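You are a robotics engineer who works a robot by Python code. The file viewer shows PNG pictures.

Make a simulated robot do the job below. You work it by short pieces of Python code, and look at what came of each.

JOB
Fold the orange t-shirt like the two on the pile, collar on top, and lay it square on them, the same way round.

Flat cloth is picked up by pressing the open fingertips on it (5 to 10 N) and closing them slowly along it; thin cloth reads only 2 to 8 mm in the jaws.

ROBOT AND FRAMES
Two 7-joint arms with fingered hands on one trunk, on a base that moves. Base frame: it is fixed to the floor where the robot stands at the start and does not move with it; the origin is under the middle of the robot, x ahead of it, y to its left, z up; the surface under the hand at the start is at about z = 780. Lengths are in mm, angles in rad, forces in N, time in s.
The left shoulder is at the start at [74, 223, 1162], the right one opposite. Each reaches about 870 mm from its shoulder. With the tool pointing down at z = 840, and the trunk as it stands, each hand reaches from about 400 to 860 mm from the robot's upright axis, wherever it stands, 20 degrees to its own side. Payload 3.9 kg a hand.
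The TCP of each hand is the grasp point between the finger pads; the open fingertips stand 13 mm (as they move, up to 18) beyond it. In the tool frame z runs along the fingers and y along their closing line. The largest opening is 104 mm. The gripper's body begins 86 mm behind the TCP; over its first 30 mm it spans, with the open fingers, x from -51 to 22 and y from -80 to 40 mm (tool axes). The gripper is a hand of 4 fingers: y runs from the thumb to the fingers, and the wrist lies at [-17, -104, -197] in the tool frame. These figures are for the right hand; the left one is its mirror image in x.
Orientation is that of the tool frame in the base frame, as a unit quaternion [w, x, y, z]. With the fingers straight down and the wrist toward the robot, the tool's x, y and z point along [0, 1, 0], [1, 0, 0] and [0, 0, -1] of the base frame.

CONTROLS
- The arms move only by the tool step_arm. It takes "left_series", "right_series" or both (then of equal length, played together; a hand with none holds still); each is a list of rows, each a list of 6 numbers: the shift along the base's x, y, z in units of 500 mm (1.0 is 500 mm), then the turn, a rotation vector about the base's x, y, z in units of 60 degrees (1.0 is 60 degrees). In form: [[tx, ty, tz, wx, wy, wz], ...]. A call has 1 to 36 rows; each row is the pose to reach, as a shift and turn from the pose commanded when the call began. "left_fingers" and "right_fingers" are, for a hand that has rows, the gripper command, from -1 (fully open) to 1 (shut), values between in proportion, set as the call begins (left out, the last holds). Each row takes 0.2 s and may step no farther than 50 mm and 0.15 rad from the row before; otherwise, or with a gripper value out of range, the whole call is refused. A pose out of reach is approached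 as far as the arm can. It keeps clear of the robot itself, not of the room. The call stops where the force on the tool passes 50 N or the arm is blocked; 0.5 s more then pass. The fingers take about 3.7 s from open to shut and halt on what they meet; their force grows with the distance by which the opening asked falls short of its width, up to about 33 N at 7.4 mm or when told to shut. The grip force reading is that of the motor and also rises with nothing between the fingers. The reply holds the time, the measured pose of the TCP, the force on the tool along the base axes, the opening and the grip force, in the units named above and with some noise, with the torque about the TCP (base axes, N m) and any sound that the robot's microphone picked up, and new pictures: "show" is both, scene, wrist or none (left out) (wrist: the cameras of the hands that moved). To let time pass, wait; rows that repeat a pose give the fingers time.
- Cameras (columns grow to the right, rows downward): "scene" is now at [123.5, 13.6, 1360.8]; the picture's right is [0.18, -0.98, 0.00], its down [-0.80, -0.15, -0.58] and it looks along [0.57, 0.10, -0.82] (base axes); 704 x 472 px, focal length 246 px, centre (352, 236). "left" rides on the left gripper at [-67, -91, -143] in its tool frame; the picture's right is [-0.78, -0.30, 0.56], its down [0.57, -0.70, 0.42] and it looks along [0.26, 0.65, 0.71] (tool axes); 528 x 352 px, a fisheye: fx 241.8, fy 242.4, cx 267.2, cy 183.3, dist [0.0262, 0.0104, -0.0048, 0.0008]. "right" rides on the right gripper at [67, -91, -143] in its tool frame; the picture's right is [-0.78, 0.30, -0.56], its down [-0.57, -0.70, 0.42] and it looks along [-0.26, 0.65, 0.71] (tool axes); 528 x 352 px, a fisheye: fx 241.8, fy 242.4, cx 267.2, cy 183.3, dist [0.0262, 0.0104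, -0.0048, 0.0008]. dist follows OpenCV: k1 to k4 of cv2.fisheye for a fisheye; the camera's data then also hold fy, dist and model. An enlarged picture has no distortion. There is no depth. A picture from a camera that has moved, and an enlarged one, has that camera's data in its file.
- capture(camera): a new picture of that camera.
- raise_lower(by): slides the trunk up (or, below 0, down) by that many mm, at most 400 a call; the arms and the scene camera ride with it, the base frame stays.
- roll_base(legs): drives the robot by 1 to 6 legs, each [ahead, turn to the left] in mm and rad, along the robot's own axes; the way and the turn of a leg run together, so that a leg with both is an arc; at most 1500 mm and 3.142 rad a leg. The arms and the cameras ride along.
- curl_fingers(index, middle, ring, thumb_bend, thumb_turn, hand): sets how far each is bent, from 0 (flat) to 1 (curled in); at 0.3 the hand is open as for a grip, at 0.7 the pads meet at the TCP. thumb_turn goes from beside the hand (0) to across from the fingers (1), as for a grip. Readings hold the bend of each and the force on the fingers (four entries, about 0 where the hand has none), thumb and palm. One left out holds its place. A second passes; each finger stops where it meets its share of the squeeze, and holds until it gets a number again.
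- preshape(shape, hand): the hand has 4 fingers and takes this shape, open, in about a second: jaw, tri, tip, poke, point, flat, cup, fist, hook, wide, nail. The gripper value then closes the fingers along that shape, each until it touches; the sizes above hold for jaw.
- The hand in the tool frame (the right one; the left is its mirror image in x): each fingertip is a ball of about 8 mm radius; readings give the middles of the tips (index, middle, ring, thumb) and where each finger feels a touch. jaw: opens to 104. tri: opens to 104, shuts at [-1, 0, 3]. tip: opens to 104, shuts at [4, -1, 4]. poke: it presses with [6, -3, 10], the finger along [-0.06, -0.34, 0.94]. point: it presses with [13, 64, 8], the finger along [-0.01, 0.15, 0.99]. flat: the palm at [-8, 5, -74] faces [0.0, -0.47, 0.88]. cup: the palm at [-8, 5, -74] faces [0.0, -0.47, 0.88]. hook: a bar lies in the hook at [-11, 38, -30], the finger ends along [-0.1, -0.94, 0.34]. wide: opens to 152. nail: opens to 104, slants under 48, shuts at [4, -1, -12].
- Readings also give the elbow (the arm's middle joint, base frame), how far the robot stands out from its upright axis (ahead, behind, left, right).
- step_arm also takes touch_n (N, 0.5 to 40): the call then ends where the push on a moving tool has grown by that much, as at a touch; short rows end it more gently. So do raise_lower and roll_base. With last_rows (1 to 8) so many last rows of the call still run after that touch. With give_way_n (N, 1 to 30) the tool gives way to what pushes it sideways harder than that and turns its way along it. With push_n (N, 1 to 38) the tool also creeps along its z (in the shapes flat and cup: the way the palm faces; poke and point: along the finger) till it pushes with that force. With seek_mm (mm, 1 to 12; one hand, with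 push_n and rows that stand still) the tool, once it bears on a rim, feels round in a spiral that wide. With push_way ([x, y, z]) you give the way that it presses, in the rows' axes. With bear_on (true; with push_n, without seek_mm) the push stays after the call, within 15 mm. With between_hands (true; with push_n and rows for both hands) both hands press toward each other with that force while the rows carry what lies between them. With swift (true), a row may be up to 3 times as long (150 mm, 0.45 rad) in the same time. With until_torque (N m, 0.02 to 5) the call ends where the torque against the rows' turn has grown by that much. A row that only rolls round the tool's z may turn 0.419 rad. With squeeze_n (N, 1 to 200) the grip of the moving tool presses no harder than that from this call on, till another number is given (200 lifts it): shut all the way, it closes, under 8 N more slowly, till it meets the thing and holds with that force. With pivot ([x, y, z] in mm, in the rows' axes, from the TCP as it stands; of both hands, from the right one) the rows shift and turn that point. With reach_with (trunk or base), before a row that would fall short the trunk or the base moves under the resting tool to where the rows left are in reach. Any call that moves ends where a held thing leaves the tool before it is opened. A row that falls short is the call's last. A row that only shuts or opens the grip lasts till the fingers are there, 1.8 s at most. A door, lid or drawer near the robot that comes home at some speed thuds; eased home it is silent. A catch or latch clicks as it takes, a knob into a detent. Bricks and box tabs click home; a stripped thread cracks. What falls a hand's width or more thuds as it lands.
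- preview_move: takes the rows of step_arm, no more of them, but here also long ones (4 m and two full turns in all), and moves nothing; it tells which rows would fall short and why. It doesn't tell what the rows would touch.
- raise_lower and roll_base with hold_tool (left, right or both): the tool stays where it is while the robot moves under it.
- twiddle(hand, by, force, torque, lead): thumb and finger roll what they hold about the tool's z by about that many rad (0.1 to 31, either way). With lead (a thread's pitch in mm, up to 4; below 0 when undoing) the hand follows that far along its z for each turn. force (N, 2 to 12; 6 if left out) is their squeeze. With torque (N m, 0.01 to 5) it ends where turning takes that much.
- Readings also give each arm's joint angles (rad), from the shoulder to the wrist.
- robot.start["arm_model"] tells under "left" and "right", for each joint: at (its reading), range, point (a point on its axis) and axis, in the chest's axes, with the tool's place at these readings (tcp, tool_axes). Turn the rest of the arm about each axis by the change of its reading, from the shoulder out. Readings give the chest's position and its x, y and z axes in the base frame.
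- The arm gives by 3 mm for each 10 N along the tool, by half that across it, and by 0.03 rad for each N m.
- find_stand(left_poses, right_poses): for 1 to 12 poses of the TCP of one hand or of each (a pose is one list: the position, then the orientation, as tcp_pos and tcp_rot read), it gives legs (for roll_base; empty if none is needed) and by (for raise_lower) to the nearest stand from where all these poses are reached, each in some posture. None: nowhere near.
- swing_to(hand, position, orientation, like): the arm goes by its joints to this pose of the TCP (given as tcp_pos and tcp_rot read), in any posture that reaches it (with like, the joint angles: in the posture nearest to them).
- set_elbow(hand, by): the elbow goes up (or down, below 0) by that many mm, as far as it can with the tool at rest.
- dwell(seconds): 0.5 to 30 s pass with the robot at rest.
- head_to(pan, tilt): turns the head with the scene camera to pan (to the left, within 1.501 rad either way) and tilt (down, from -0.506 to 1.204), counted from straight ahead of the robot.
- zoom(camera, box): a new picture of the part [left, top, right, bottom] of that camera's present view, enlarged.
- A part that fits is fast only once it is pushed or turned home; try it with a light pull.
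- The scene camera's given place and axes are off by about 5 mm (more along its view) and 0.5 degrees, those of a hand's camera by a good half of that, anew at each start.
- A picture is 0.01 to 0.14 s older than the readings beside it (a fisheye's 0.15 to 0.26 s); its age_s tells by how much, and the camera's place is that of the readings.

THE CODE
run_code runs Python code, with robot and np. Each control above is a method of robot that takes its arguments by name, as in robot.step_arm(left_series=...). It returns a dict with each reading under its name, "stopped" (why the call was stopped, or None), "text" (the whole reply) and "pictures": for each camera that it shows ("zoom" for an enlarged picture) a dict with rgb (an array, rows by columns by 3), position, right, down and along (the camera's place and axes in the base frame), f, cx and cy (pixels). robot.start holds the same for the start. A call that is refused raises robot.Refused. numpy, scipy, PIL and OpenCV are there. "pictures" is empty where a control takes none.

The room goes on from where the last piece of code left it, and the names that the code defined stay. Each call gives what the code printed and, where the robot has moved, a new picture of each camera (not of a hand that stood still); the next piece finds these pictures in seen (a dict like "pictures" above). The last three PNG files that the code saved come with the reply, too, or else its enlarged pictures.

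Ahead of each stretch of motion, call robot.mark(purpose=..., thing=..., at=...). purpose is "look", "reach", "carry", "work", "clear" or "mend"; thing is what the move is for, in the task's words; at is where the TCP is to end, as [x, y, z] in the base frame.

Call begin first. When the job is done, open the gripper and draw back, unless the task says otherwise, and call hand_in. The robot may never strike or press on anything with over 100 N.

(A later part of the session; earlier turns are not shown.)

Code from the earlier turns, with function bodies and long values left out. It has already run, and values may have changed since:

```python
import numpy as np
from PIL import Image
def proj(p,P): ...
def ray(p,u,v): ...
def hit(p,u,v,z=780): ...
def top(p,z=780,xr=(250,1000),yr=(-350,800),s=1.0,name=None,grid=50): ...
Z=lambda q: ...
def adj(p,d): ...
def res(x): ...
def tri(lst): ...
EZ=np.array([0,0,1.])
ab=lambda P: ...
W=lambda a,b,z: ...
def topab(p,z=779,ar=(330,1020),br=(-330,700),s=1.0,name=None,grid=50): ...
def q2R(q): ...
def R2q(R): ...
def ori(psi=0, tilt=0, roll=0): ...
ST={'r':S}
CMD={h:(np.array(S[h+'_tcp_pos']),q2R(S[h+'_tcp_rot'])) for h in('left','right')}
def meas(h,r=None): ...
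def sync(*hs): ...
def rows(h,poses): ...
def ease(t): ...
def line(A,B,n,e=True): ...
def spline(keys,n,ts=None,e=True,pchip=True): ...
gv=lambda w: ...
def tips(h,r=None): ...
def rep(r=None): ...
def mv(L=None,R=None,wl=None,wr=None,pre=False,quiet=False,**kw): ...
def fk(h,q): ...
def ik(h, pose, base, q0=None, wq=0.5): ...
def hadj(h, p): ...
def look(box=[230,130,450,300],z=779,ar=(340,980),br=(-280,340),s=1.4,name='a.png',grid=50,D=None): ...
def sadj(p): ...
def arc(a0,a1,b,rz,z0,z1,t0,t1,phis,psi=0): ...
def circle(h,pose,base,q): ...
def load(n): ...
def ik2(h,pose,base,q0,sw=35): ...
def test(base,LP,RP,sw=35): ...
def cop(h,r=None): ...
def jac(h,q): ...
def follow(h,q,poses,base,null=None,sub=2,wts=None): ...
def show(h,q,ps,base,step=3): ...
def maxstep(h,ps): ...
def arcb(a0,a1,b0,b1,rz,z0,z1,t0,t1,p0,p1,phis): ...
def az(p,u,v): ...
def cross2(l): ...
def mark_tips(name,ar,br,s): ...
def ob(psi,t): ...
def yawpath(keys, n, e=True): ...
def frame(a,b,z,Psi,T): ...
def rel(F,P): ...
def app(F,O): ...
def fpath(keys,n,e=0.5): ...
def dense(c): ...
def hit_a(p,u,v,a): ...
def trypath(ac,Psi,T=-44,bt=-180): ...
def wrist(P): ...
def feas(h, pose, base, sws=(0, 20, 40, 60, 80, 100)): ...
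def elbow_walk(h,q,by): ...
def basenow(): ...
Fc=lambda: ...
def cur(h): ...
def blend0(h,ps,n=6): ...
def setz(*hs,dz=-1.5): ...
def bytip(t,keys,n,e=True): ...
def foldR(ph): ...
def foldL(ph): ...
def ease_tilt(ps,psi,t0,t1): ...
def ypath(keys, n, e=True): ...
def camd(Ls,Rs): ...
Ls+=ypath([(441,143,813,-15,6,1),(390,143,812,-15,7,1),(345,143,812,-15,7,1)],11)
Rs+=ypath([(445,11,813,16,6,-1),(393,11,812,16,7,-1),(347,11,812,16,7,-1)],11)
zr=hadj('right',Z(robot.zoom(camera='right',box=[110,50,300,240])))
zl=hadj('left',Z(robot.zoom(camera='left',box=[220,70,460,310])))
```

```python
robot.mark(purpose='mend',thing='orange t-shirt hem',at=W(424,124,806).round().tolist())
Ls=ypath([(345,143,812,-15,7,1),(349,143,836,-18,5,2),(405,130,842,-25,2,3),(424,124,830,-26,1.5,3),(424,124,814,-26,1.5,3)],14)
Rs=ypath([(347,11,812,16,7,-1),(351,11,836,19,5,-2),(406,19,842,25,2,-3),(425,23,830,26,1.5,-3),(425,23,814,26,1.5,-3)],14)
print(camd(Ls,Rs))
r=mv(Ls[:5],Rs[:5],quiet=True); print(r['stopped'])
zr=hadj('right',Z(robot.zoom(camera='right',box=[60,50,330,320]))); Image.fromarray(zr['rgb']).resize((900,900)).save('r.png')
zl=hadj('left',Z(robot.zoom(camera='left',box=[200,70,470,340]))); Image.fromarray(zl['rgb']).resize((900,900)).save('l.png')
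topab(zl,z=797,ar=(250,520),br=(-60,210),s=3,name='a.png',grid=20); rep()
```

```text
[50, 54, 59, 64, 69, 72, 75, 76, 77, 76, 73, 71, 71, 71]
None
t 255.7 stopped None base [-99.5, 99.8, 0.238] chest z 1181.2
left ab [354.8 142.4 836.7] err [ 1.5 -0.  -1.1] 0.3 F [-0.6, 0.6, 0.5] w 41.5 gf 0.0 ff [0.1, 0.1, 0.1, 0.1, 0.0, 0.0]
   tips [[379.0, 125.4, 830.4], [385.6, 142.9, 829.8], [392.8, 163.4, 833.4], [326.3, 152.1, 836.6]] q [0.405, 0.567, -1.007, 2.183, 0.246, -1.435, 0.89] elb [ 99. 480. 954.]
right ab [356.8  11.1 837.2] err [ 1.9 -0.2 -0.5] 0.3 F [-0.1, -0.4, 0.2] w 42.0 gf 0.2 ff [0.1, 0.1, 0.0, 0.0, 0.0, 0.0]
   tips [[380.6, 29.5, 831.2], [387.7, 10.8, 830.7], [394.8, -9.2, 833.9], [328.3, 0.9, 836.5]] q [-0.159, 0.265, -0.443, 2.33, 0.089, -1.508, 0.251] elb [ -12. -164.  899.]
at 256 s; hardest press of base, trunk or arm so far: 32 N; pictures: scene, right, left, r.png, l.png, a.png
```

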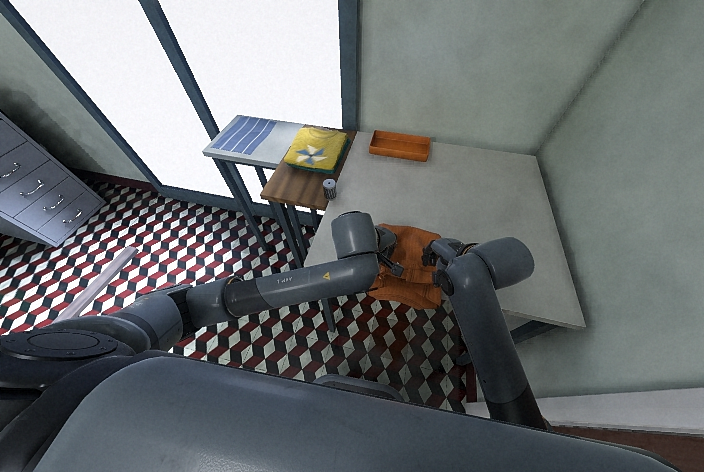

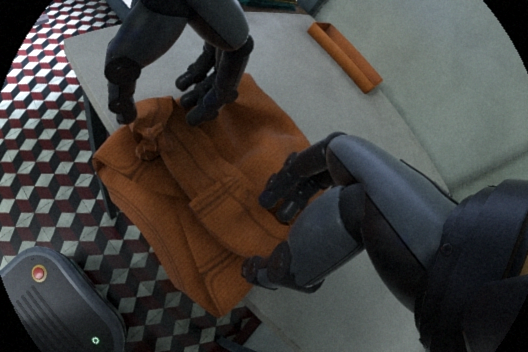

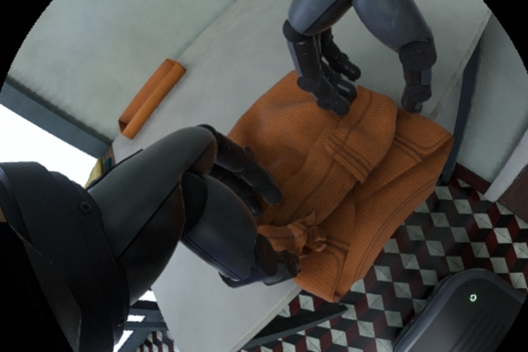

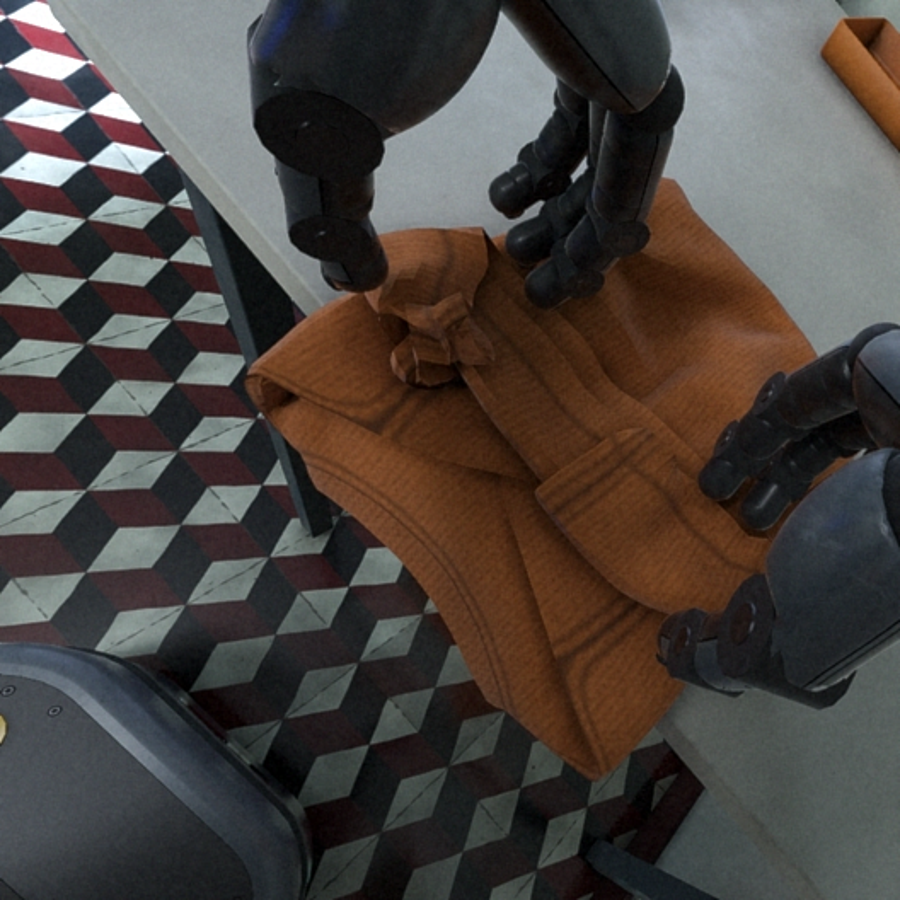

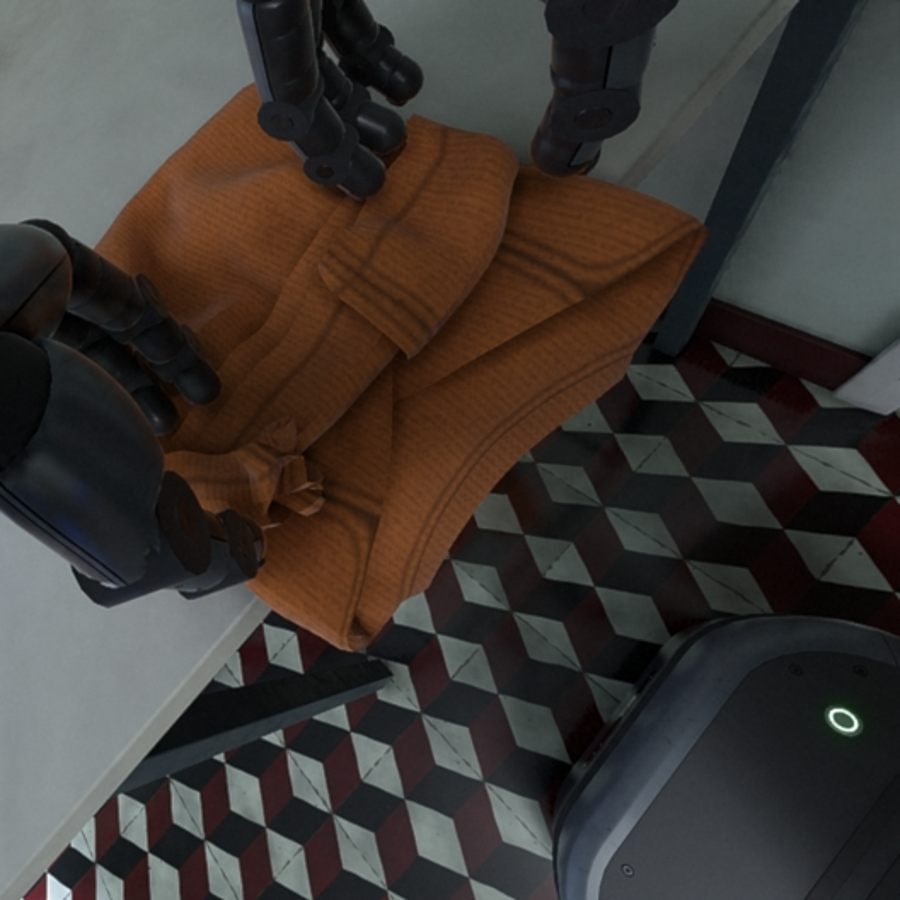

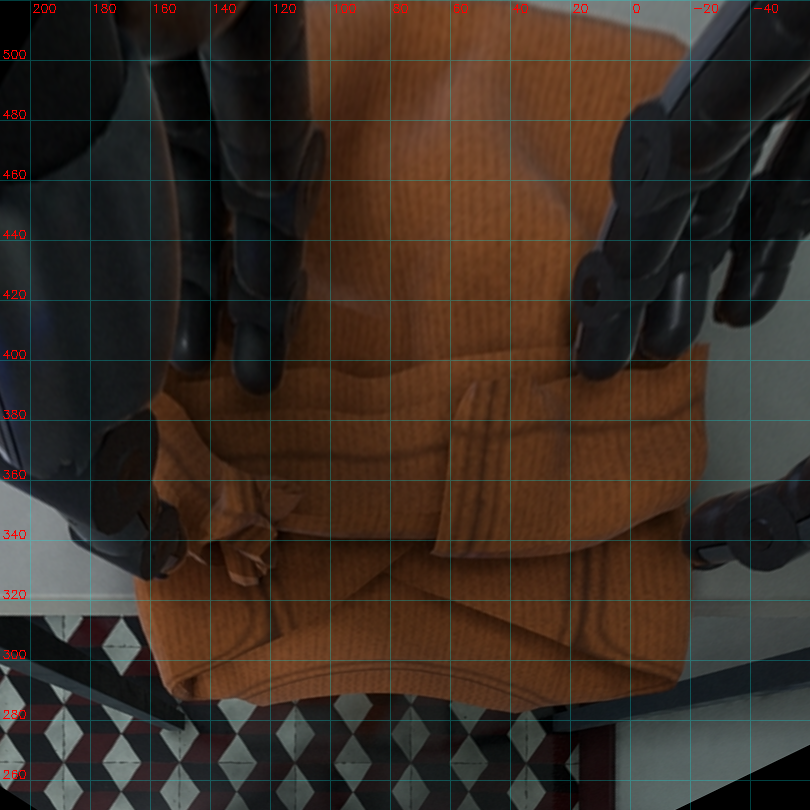

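```python
r=mv(Ls[5:],Rs[5:],wl=3,wr=3,quiet=True); print(r['stopped'],r['left_grip_width'],r['right_grip_width'])
PL=(W(424,124,809),ori(-26,2,3)); PR=(W(425,23,809),ori(26,2,-3))
r=mv([PL]*5,[PR]*5,push_n=6); setz('left','right',dz=-2); print(cop('left'),cop('right'))
zr=hadj('right',Z(robot.zoom(camera='right',box=[60,50,330,320]))); Image.fromarray(zr['rgb']).resize((900,900)).save('r.png')
zl=hadj('left',Z(robot.zoom(camera='left',box=[200,70,470,340]))); Image.fromarray(zl['rgb']).resize((900,900)).save('l.png')
```

```text
None 3.4 0.7
t 259.6 stopped None base [-99.5, 99.8, 0.239] chest z 1182.0
left ab [424.7 123.4 803.3] err [ 0.7 -0.6 -5.7] 0.2 F [0.0, 0.8, 4.4] w 1.4 gf 0.3 ff [0.0, 0.0, 0.0, 0.1, 0.0, 0.0]
   tips [[425.2, 115.3, 799.4], [436.7, 130.2, 799.2], [439.1, 149.8, 800.2], [416.4, 127.1, 801.3]] q [0.517, 0.501, -1.0, 1.897, 0.349, -1.187, 0.733] elb [131. 461. 962.]
right ab [425.7  23.4 800.3] err [ 0.7  0.4 -8.7] 0.1 F [0.4, -0.2, 3.6] w 1.9 gf 1.0 ff [0.0, 0.1, 0.1, 0.0, 0.1, 0.0]
   tips [[428.8, 33.6, 797.4], [437.0, 17.2, 795.5], [441.3, -3.1, 798.1], [418.5, 19.8, 798.2]] q [-0.002, 0.264, -0.386, 2.059, 0.234, -1.333, 0.133] elb [  38. -161.  900.]
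[  7.5 -10.5] [ 2.3 -3.2]
at 260 s; hardest press of base, trunk or arm so far: 32 N; pictures: scene, right, left, r.png, l.png
```

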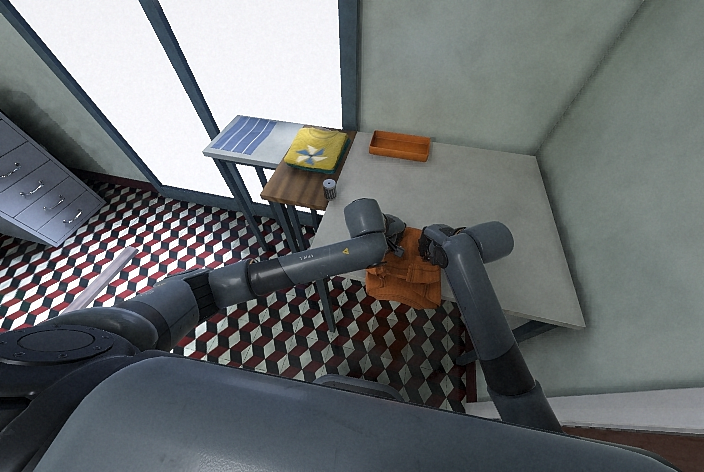

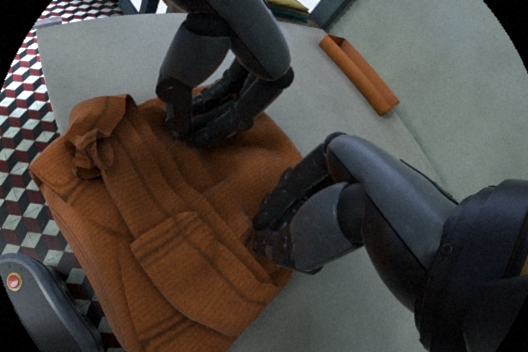

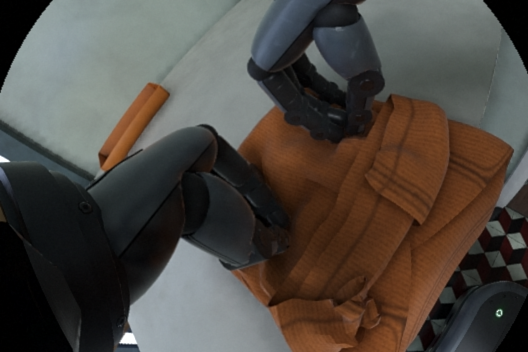

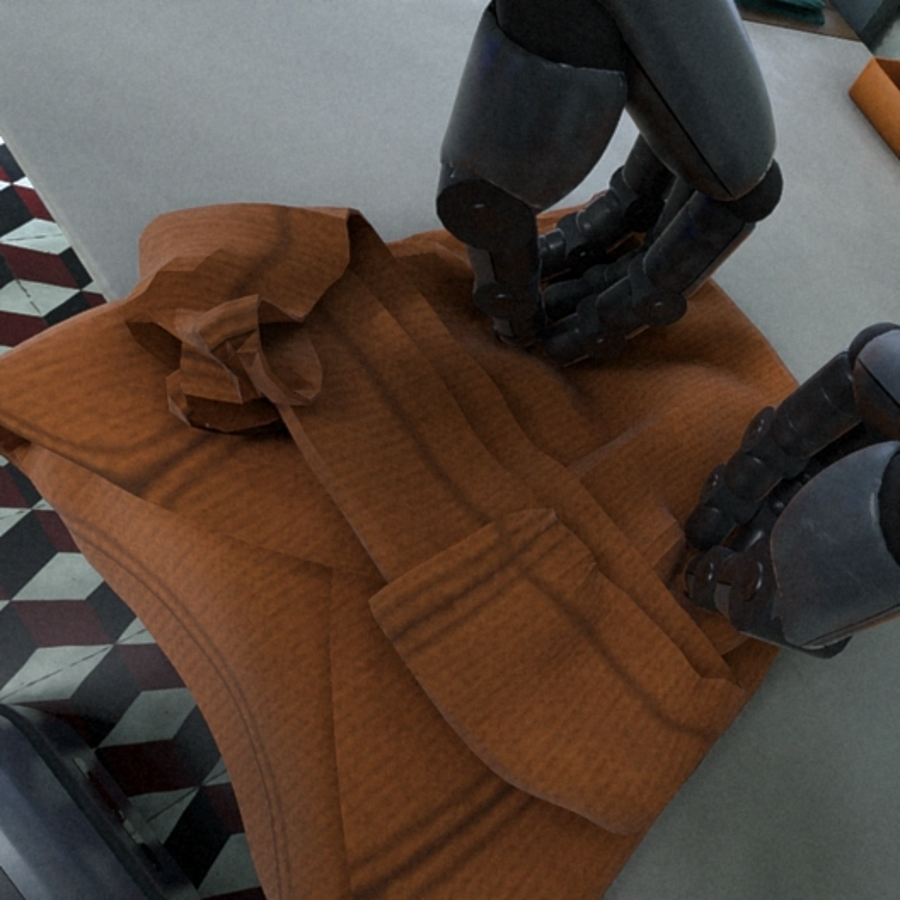

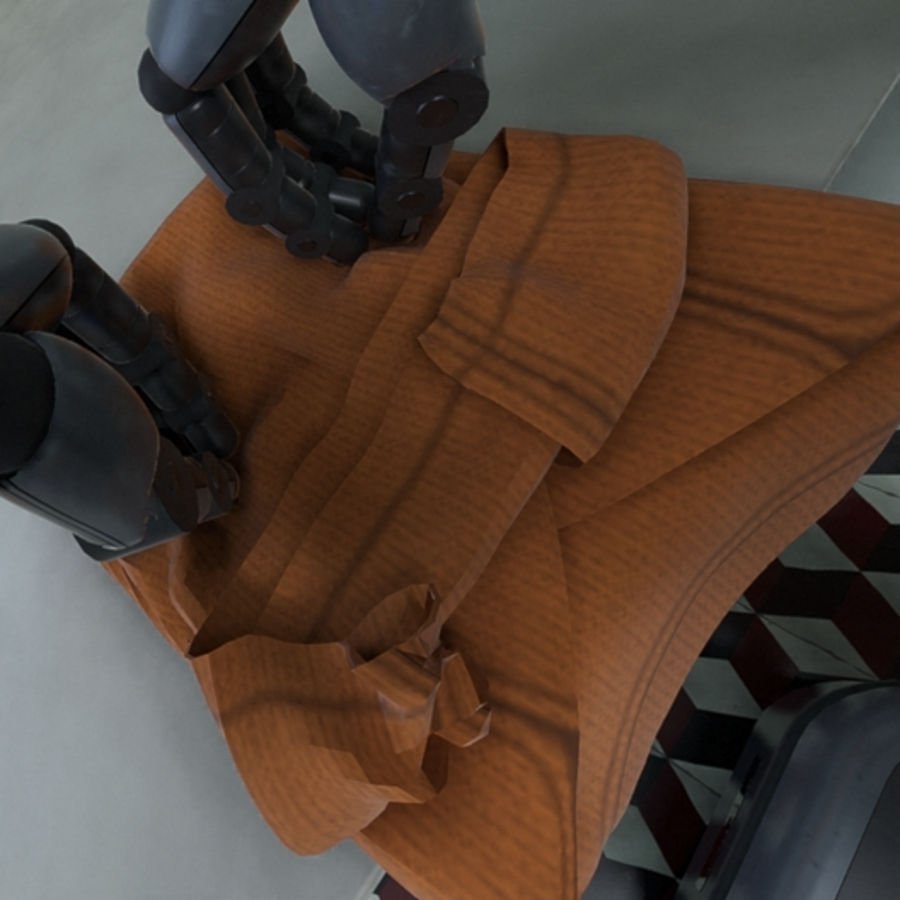

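```python
robot.mark(purpose='work',thing='orange t-shirt hem',at=W(397,137,805).round().tolist())
def ftip(w): return np.array([0,8+w/2,np.interp(w,[0,15,40,70,104],[4.8,4.2,4.2,3.8,3.5])])
PIN={}
for h in('left','right'):
    p,R=CMD[h]; PIN[h]=p+R.apply(ftip(1.5))-0.7*EZ
def spread(h,ws,tilts):
    s=1 if h=='right' else -1; out=[]
    for w,t in zip(ws,tilts):
        R=ori(26*s,t,-3*s); out.append((PIN[h]-R.apply(ftip(w)),R))
    return out
ws=np.minimum(1.5+5.6*np.arange(1,12),60); tl=np.minimum(2+np.arange(1,12)*0.7,4)
r=mv(spread('left',ws,tl),spread('right',ws,tl),wl=60,wr=60); print(cop('left'),cop('right'))
zr=hadj('right',Z(robot.zoom(camera='right',box=[60,50,330,320]))); Image.fromarray(zr['rgb']).resize((900,900)).save('r.png')
zl=hadj('left',Z(robot.zoom(camera='left',box=[200,70,470,340]))); Image.fromarray(zl['rgb']).resize((900,900)).save('l.png')
ps_=look(box=[350,200,480,330],z=790,ar=(230,560),br=(-80,230),s=3,grid=20); mark_tips('a.png',(230,560),(-80,230),3)
```

```text
t 262.3 stopped None base [-99.5, 99.8, 0.238] chest z 1181.9
left ab [399.4 134.6 804.4] err [ 1.6 -2.1  2.3] 0.3 F [1.5, -1.0, 4.6] w 31.2 gf 0.8 ff [0.0, 0.1, 0.1, 0.0, 0.1, 0.1]
   tips [[415.4, 116.7, 800.2], [426.1, 133.5, 798.1], [428.7, 154.3, 800.0], [377.6, 143.8, 803.0]] q [0.469, 0.546, -0.997, 1.99, 0.354, -1.234, 0.738] elb [117. 474. 961.]
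right ab [399.7  10.2 801. ] err [ 0.8 -0.1  1.9] 0.3 F [0.6, 1.3, 2.8] w 33.4 gf 0.8 ff [0.0, 0.0, 0.0, 0.0, 0.1, 0.0]
   tips [[416.4, 28.3, 796.2], [427.6, 11.5, 795.8], [429.9, -10.0, 798.1], [377.3, 0.1, 800.4]] q [-0.07, 0.288, -0.379, 2.142, 0.244, -1.375, 0.127] elb [  17. -170.  900.]
[ 23.2 -19.3] [21.7 21.7]
at 263 s; hardest press of base, trunk or arm so far: 32 N; pictures: scene, right, left, r.png, l.png, a.png
```

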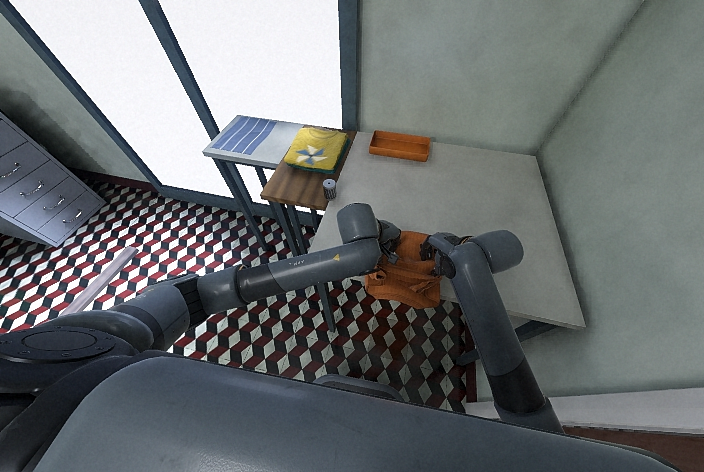

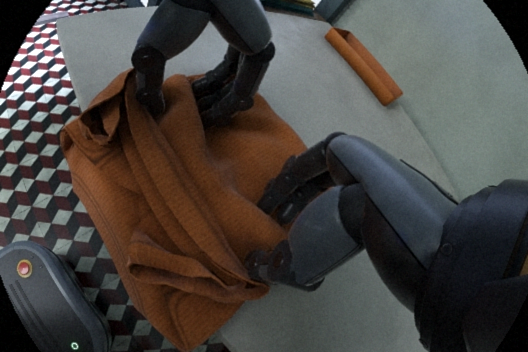

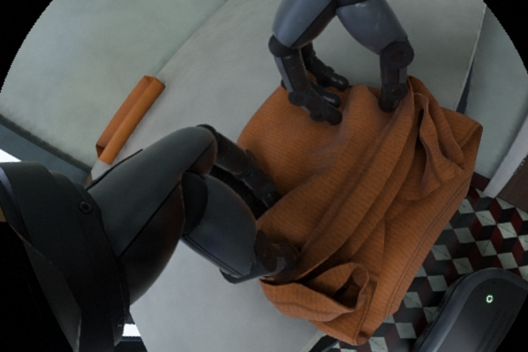

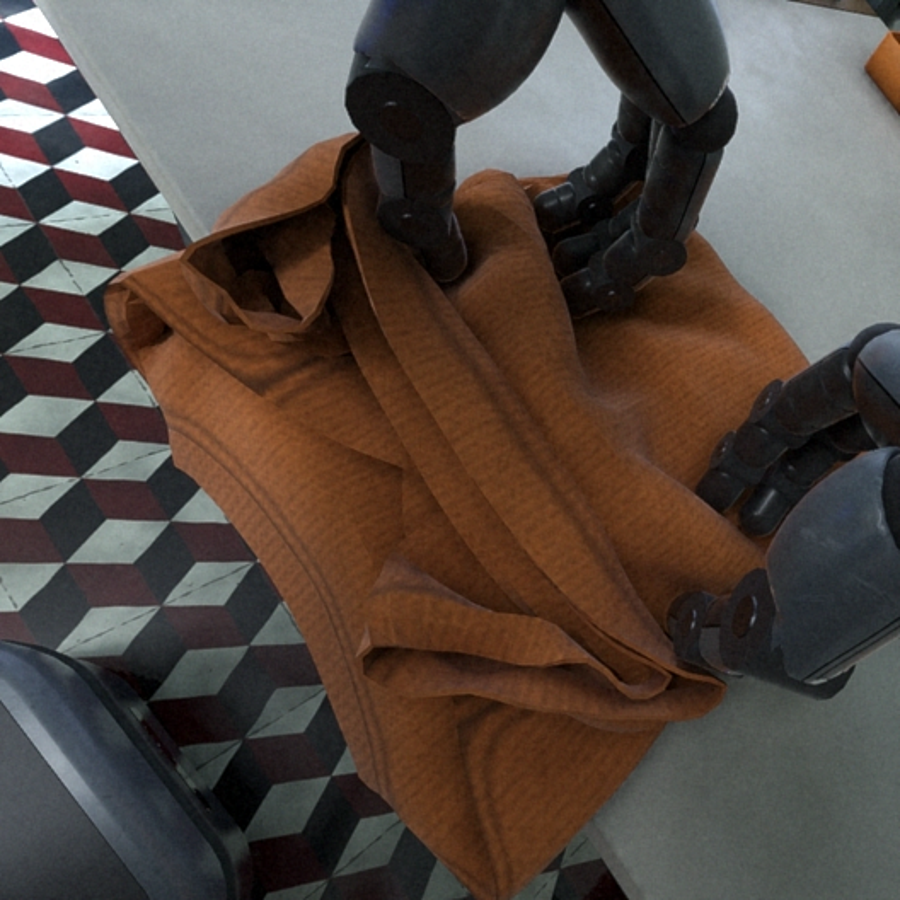

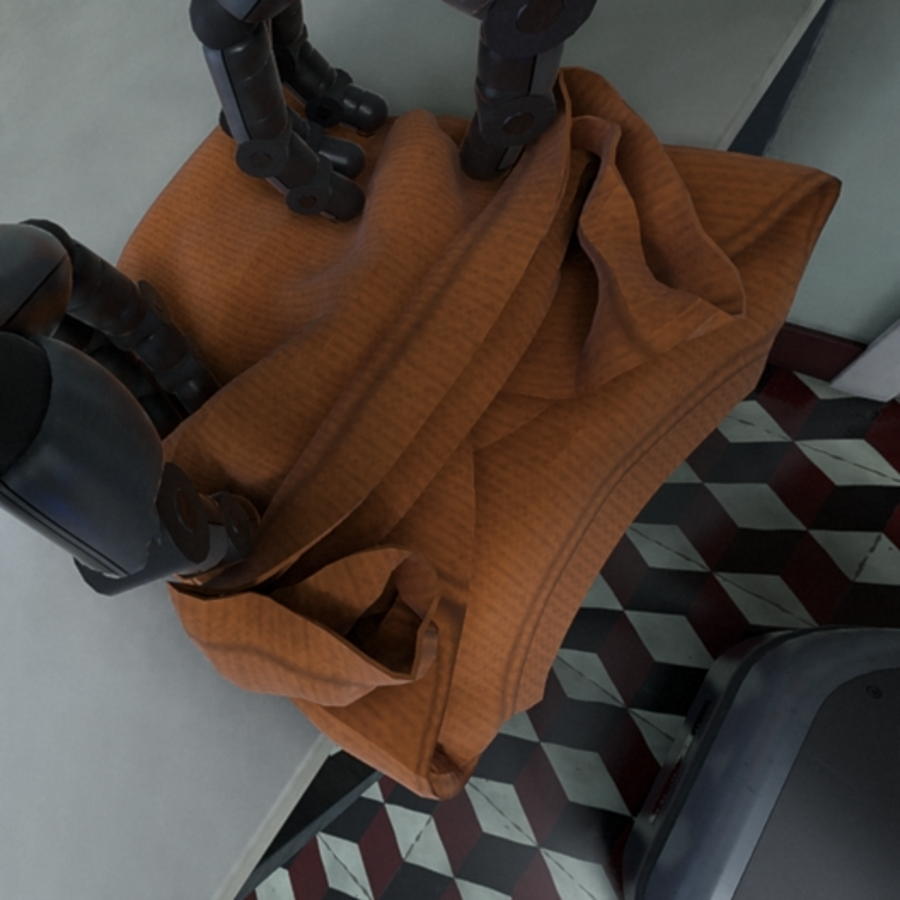

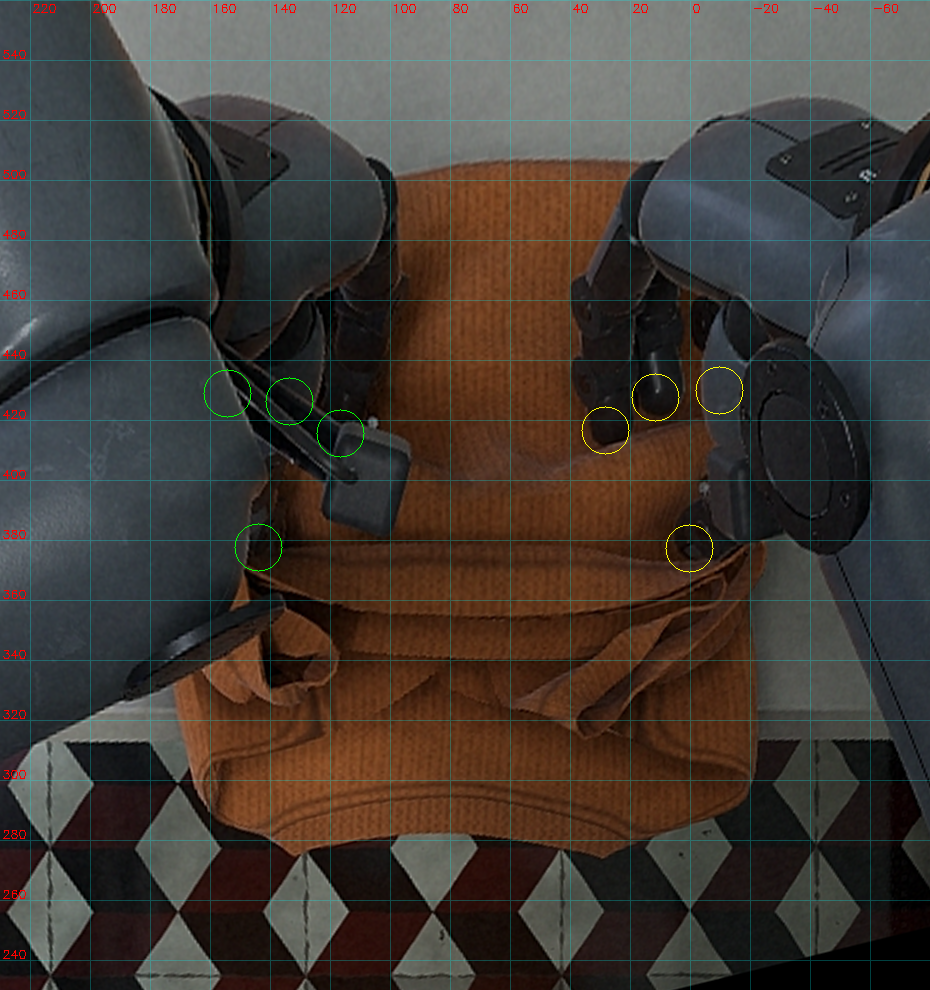

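```python
r=robot.dwell(seconds=0.5); ST['r']=r; rep(r)
zr=hadj('right',Z(robot.zoom(camera='right',box=[60,50,330,320]))); Image.fromarray(zr['rgb']).resize((900,900)).save('r.png')
zl=hadj('left',Z(robot.zoom(camera='left',box=[200,70,470,340]))); Image.fromarray(zl['rgb']).resize((900,900)).save('l.png')
ps_=look(box=[350,200,480,330],z=790,ar=(230,560),br=(-80,230),s=3,grid=20); mark_tips('a.png',(230,560),(-80,230),3)
```

```text
t 266.4 stopped None base [-99.5, 99.8, 0.238] chest z 1181.9
left ab [399.4 134.7 804.5] err [ 1.6 -2.   2.4] 0.3 F [1.5, -1.1, 4.6] w 31.2 gf 1.0 ff [0.0, 0.1, 0.0, 0.0, 0.0, 0.1]
   tips [[415.5, 116.7, 800.3], [426.1, 133.6, 798.2], [428.8, 154.4, 800.1], [377.6, 143.9, 803.1]] q [0.469, 0.546, -0.997, 1.99, 0.354, -1.234, 0.738] elb [117. 474. 961.]
right ab [399.7  10.4 801. ] err [0.9 0.1 1.9] 0.3 F [0.7, 1.1, 2.9] w 34.3 gf 0.5 ff [0.0, 0.0, 0.0, 0.1, 0.0, 0.0]
   tips [[416.4, 28.5, 796.2], [427.7, 11.7, 795.8], [429.9, -9.8, 798.1], [376.6, -0.8, 800.6]] q [-0.07, 0.288, -0.38, 2.142, 0.243, -1.374, 0.127] elb [  17. -170.  900.]
at 268 s; hardest press of base, trunk or arm so far: 32 N; pictures: scene, r.png, l.png, a.png
```

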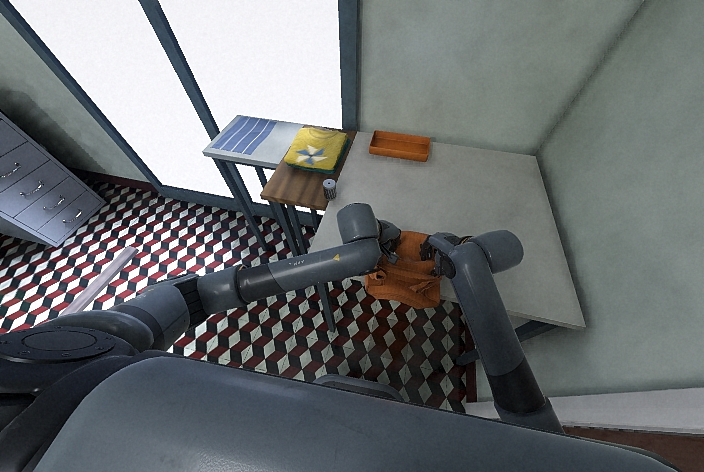

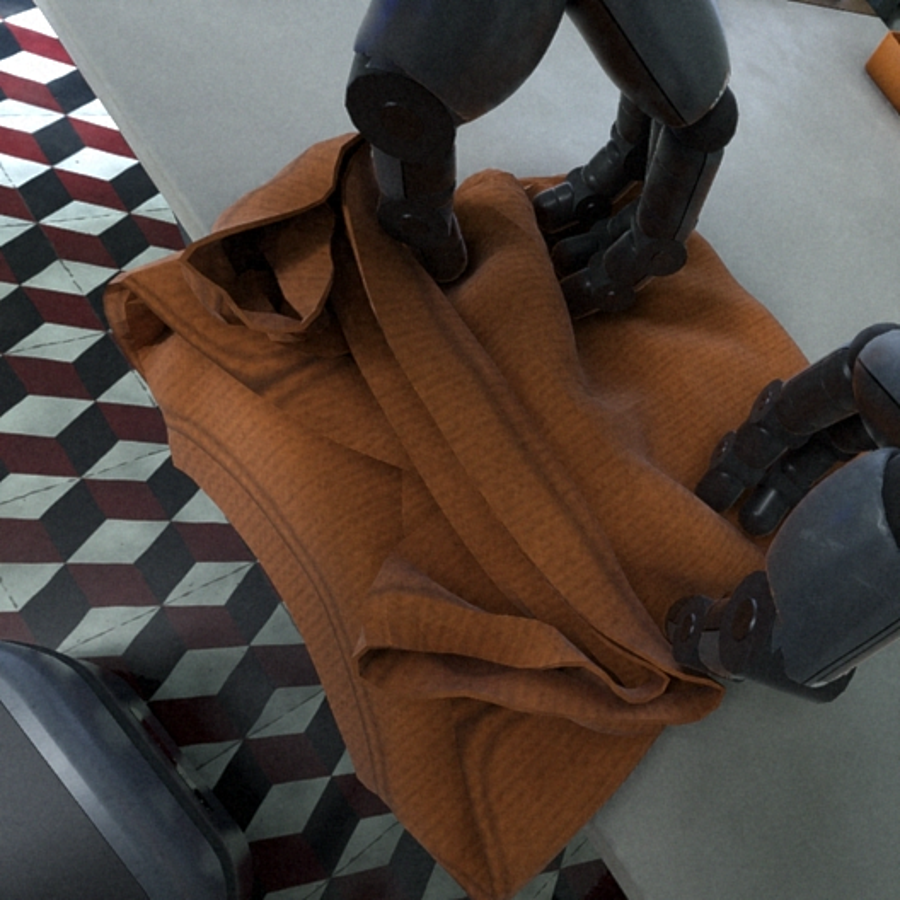

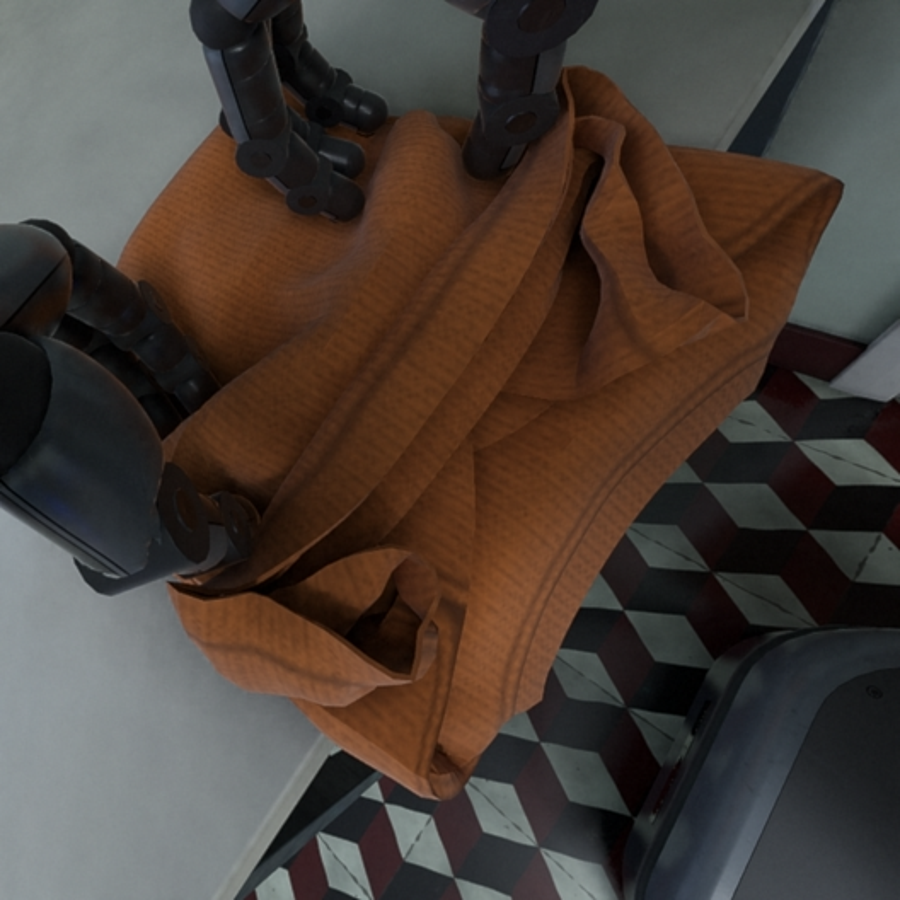

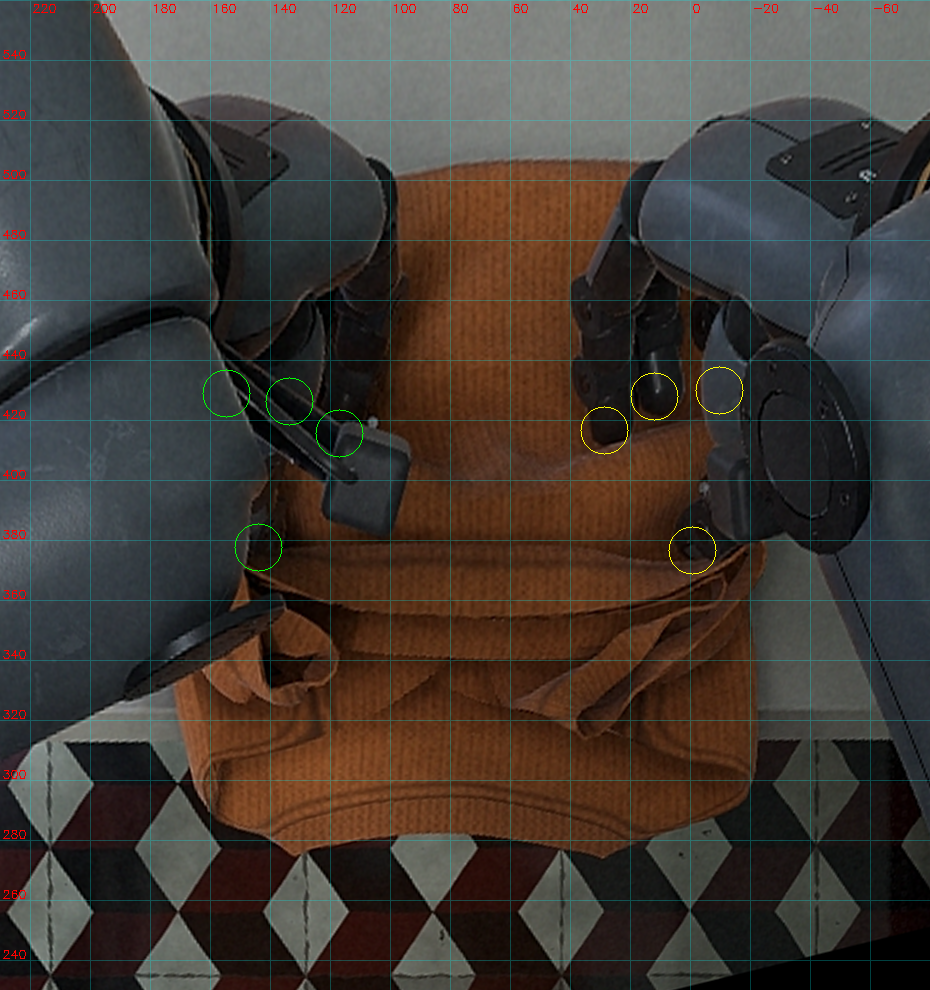

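```python
print(r['left_bend'],r['right_bend'])
r=robot.curl_fingers(thumb_bend=0.17,hand='right'); ST['r']=r
r=robot.curl_fingers(thumb_bend=0.17,hand='left'); ST['r']=r; rep(r); print(r['left_bend'],r['right_bend'])
zr=hadj('right',Z(robot.zoom(camera='right',box=[60,60,350,350]))); Image.fromarray(zr['rgb']).resize((900,900)).save('r.png')
zl=hadj('left',Z(robot.zoom(camera='left',box=[180,60,470,350]))); Image.fromarray(zl['rgb']).resize((900,900)).save('l.png')
ps_=look(box=[350,200,480,330],z=790,ar=(230,560),br=(-80,230),s=3,grid=20); mark_tips('a.png',(230,560),(-80,230),3)
```

```text
[0.6, 0.57, 0.62, 0.59, 1.0] [0.59, 0.57, 0.62, 0.56, 1.0]
t 272.6 stopped None base [-99.5, 99.8, 0.239] chest z 1181.9
left ab [399.3 134.9 804.1] err [ 1.4 -1.8  2. ] 0.3 F [1.1, -0.9, 4.1] w 75.1 gf 0.1 ff [0.0, 0.0, 0.0, 0.0, 0.0, 0.1]
   tips [[415.3, 116.9, 799.9], [425.2, 134.1, 797.7], [428.6, 154.5, 799.7], [342.3, 170.1, 810.6]] q [0.469, 0.546, -0.998, 1.99, 0.354, -1.234, 0.738] elb [117. 474. 961.]
right ab [399.7  10.4 801. ] err [0.9 0.1 1.9] 0.2 F [0.7, 1.0, 2.8] w 79.0 gf 0.1 ff [0.1, 0.0, 0.0, 0.0, 0.0, 0.1]
   tips [[416.4, 28.5, 796.3], [427.7, 11.7, 795.8], [430.0, -9.8, 798.2], [339.5, -25.6, 809.8]] q [-0.07, 0.288, -0.38, 2.142, 0.243, -1.374, 0.127] elb [  17. -170.  900.]
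[0.6, 0.57, 0.62, 0.23, 1.0] [0.59, 0.57, 0.62, 0.13, 1.0]
at 273 s; hardest press of base, trunk or arm so far: 32 N; pictures: scene, right, left, r.png, l.png, a.png
```

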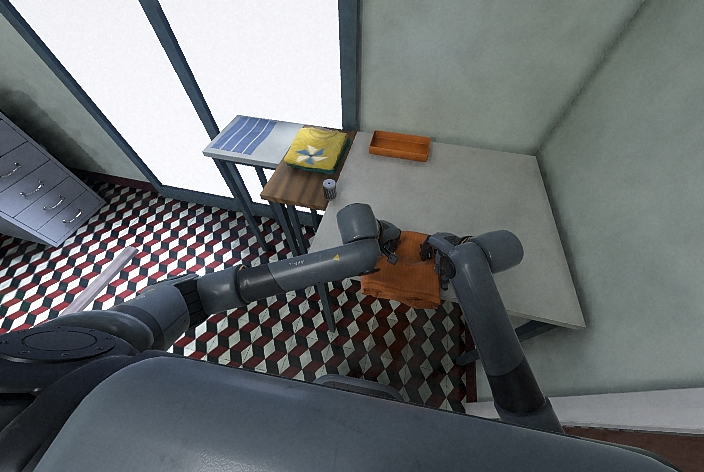

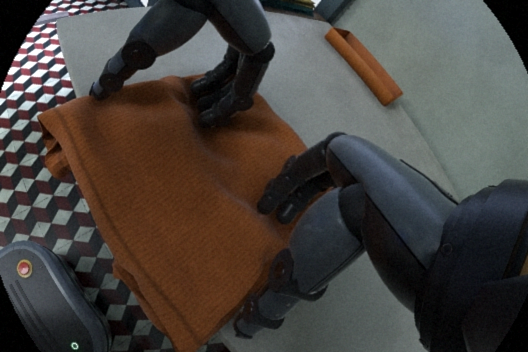

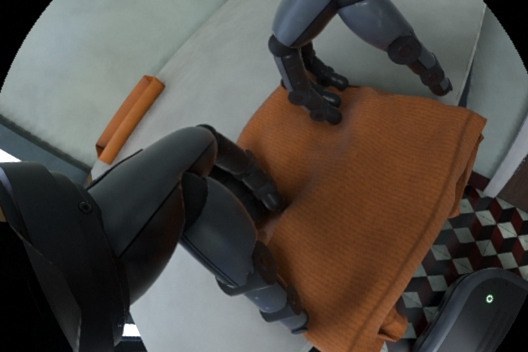

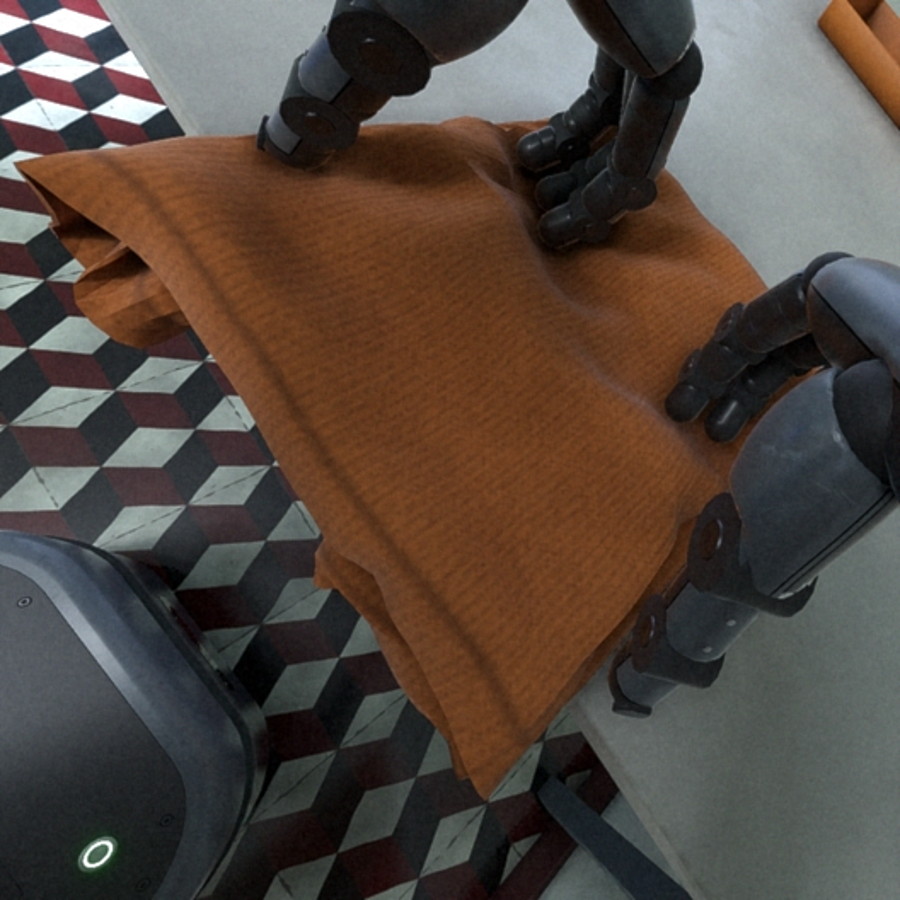

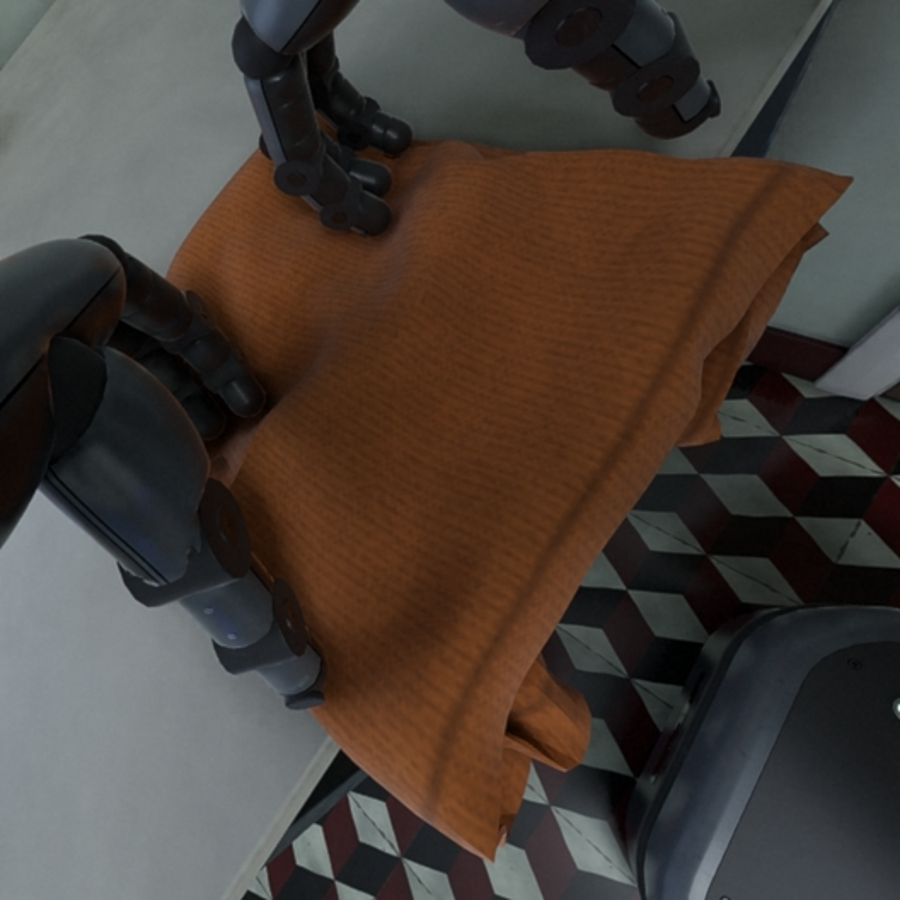

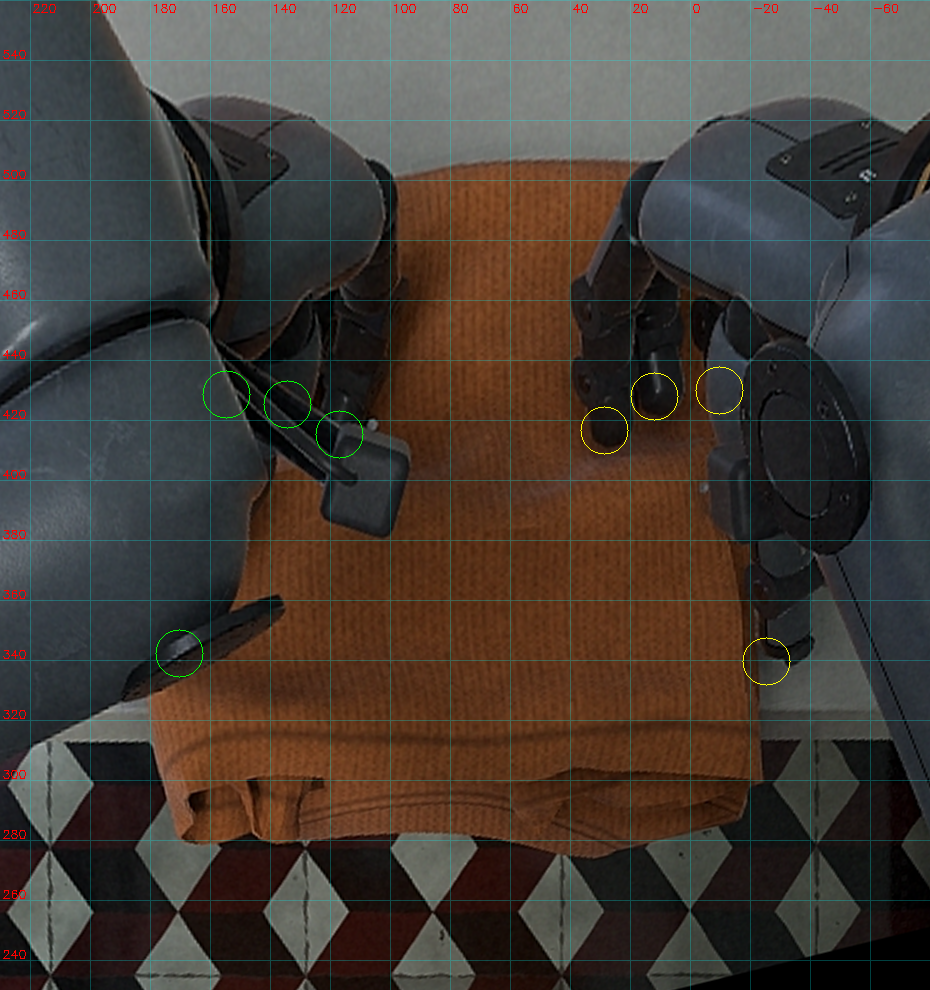

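```python
k=528/900
for n,(ur,vr),(ul,vl) in [('hem L',(17,160),(495,860)),('hem R',(487,798),(852,177)),('shoulder R',(462,778),(828,236)),('flapR corner',(315,587),(718,440)),('flapL',(75,295),(565,770))]:
    P,e=tri([(zr,ur*k,vr*k),(zl,ul*k,vl*k)]); print(n,np.round(ab(P),1),e)
zs=sadj(Z(robot.zoom(camera='scene',box=[350,262,450,322]))); Image.fromarray(zs['rgb']).resize((1408,944),Image.BICUBIC).save('s.png'); print(ab(zs['position']))
zr2=hadj('right',Z(robot.zoom(camera='right',box=[20,80,120,180]))); Image.fromarray(zr2['rgb']).resize((800,800)).save('r.png')
# table front edge from the hand cameras
print([np.round(ab(hit(zr,u*k,v*k,z=775))) for u,v in[(180,125),(95,0),(700,900),(570,712)]])
print([np.round(ab(hit(zl,u*k,v*k,z=775))) for u,v in[(215,900),(325,740),(720,150),(825,10)]])
```

```text
hem L [288.4 163.1 812.5] [2.1, 2.1]
hem R [298.  -22.5 795. ] [2.4, 2.4]
shoulder R [295.3 -20.7 772.9] [2.7, 2.7]
flapR corner [290.9  46.9 765.9] [2.0, 2.0]
flapL [283.  144.9 784.1] [1.2, 1.2]
[  42.43607676  137.32878877 1379.98618251]
[array([327., 206., 775.]), array([326., 262., 775.]), array([330., -98., 775.]), array([328., -30., 775.])]
[array([330., 246., 775.]), array([329., 188., 775.]), array([327., -44., 775.]), array([ 324., -105.,  775.])]
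at 273 s; hardest press of base, trunk or arm so far: 32 N; pictures: s.png, r.png
```

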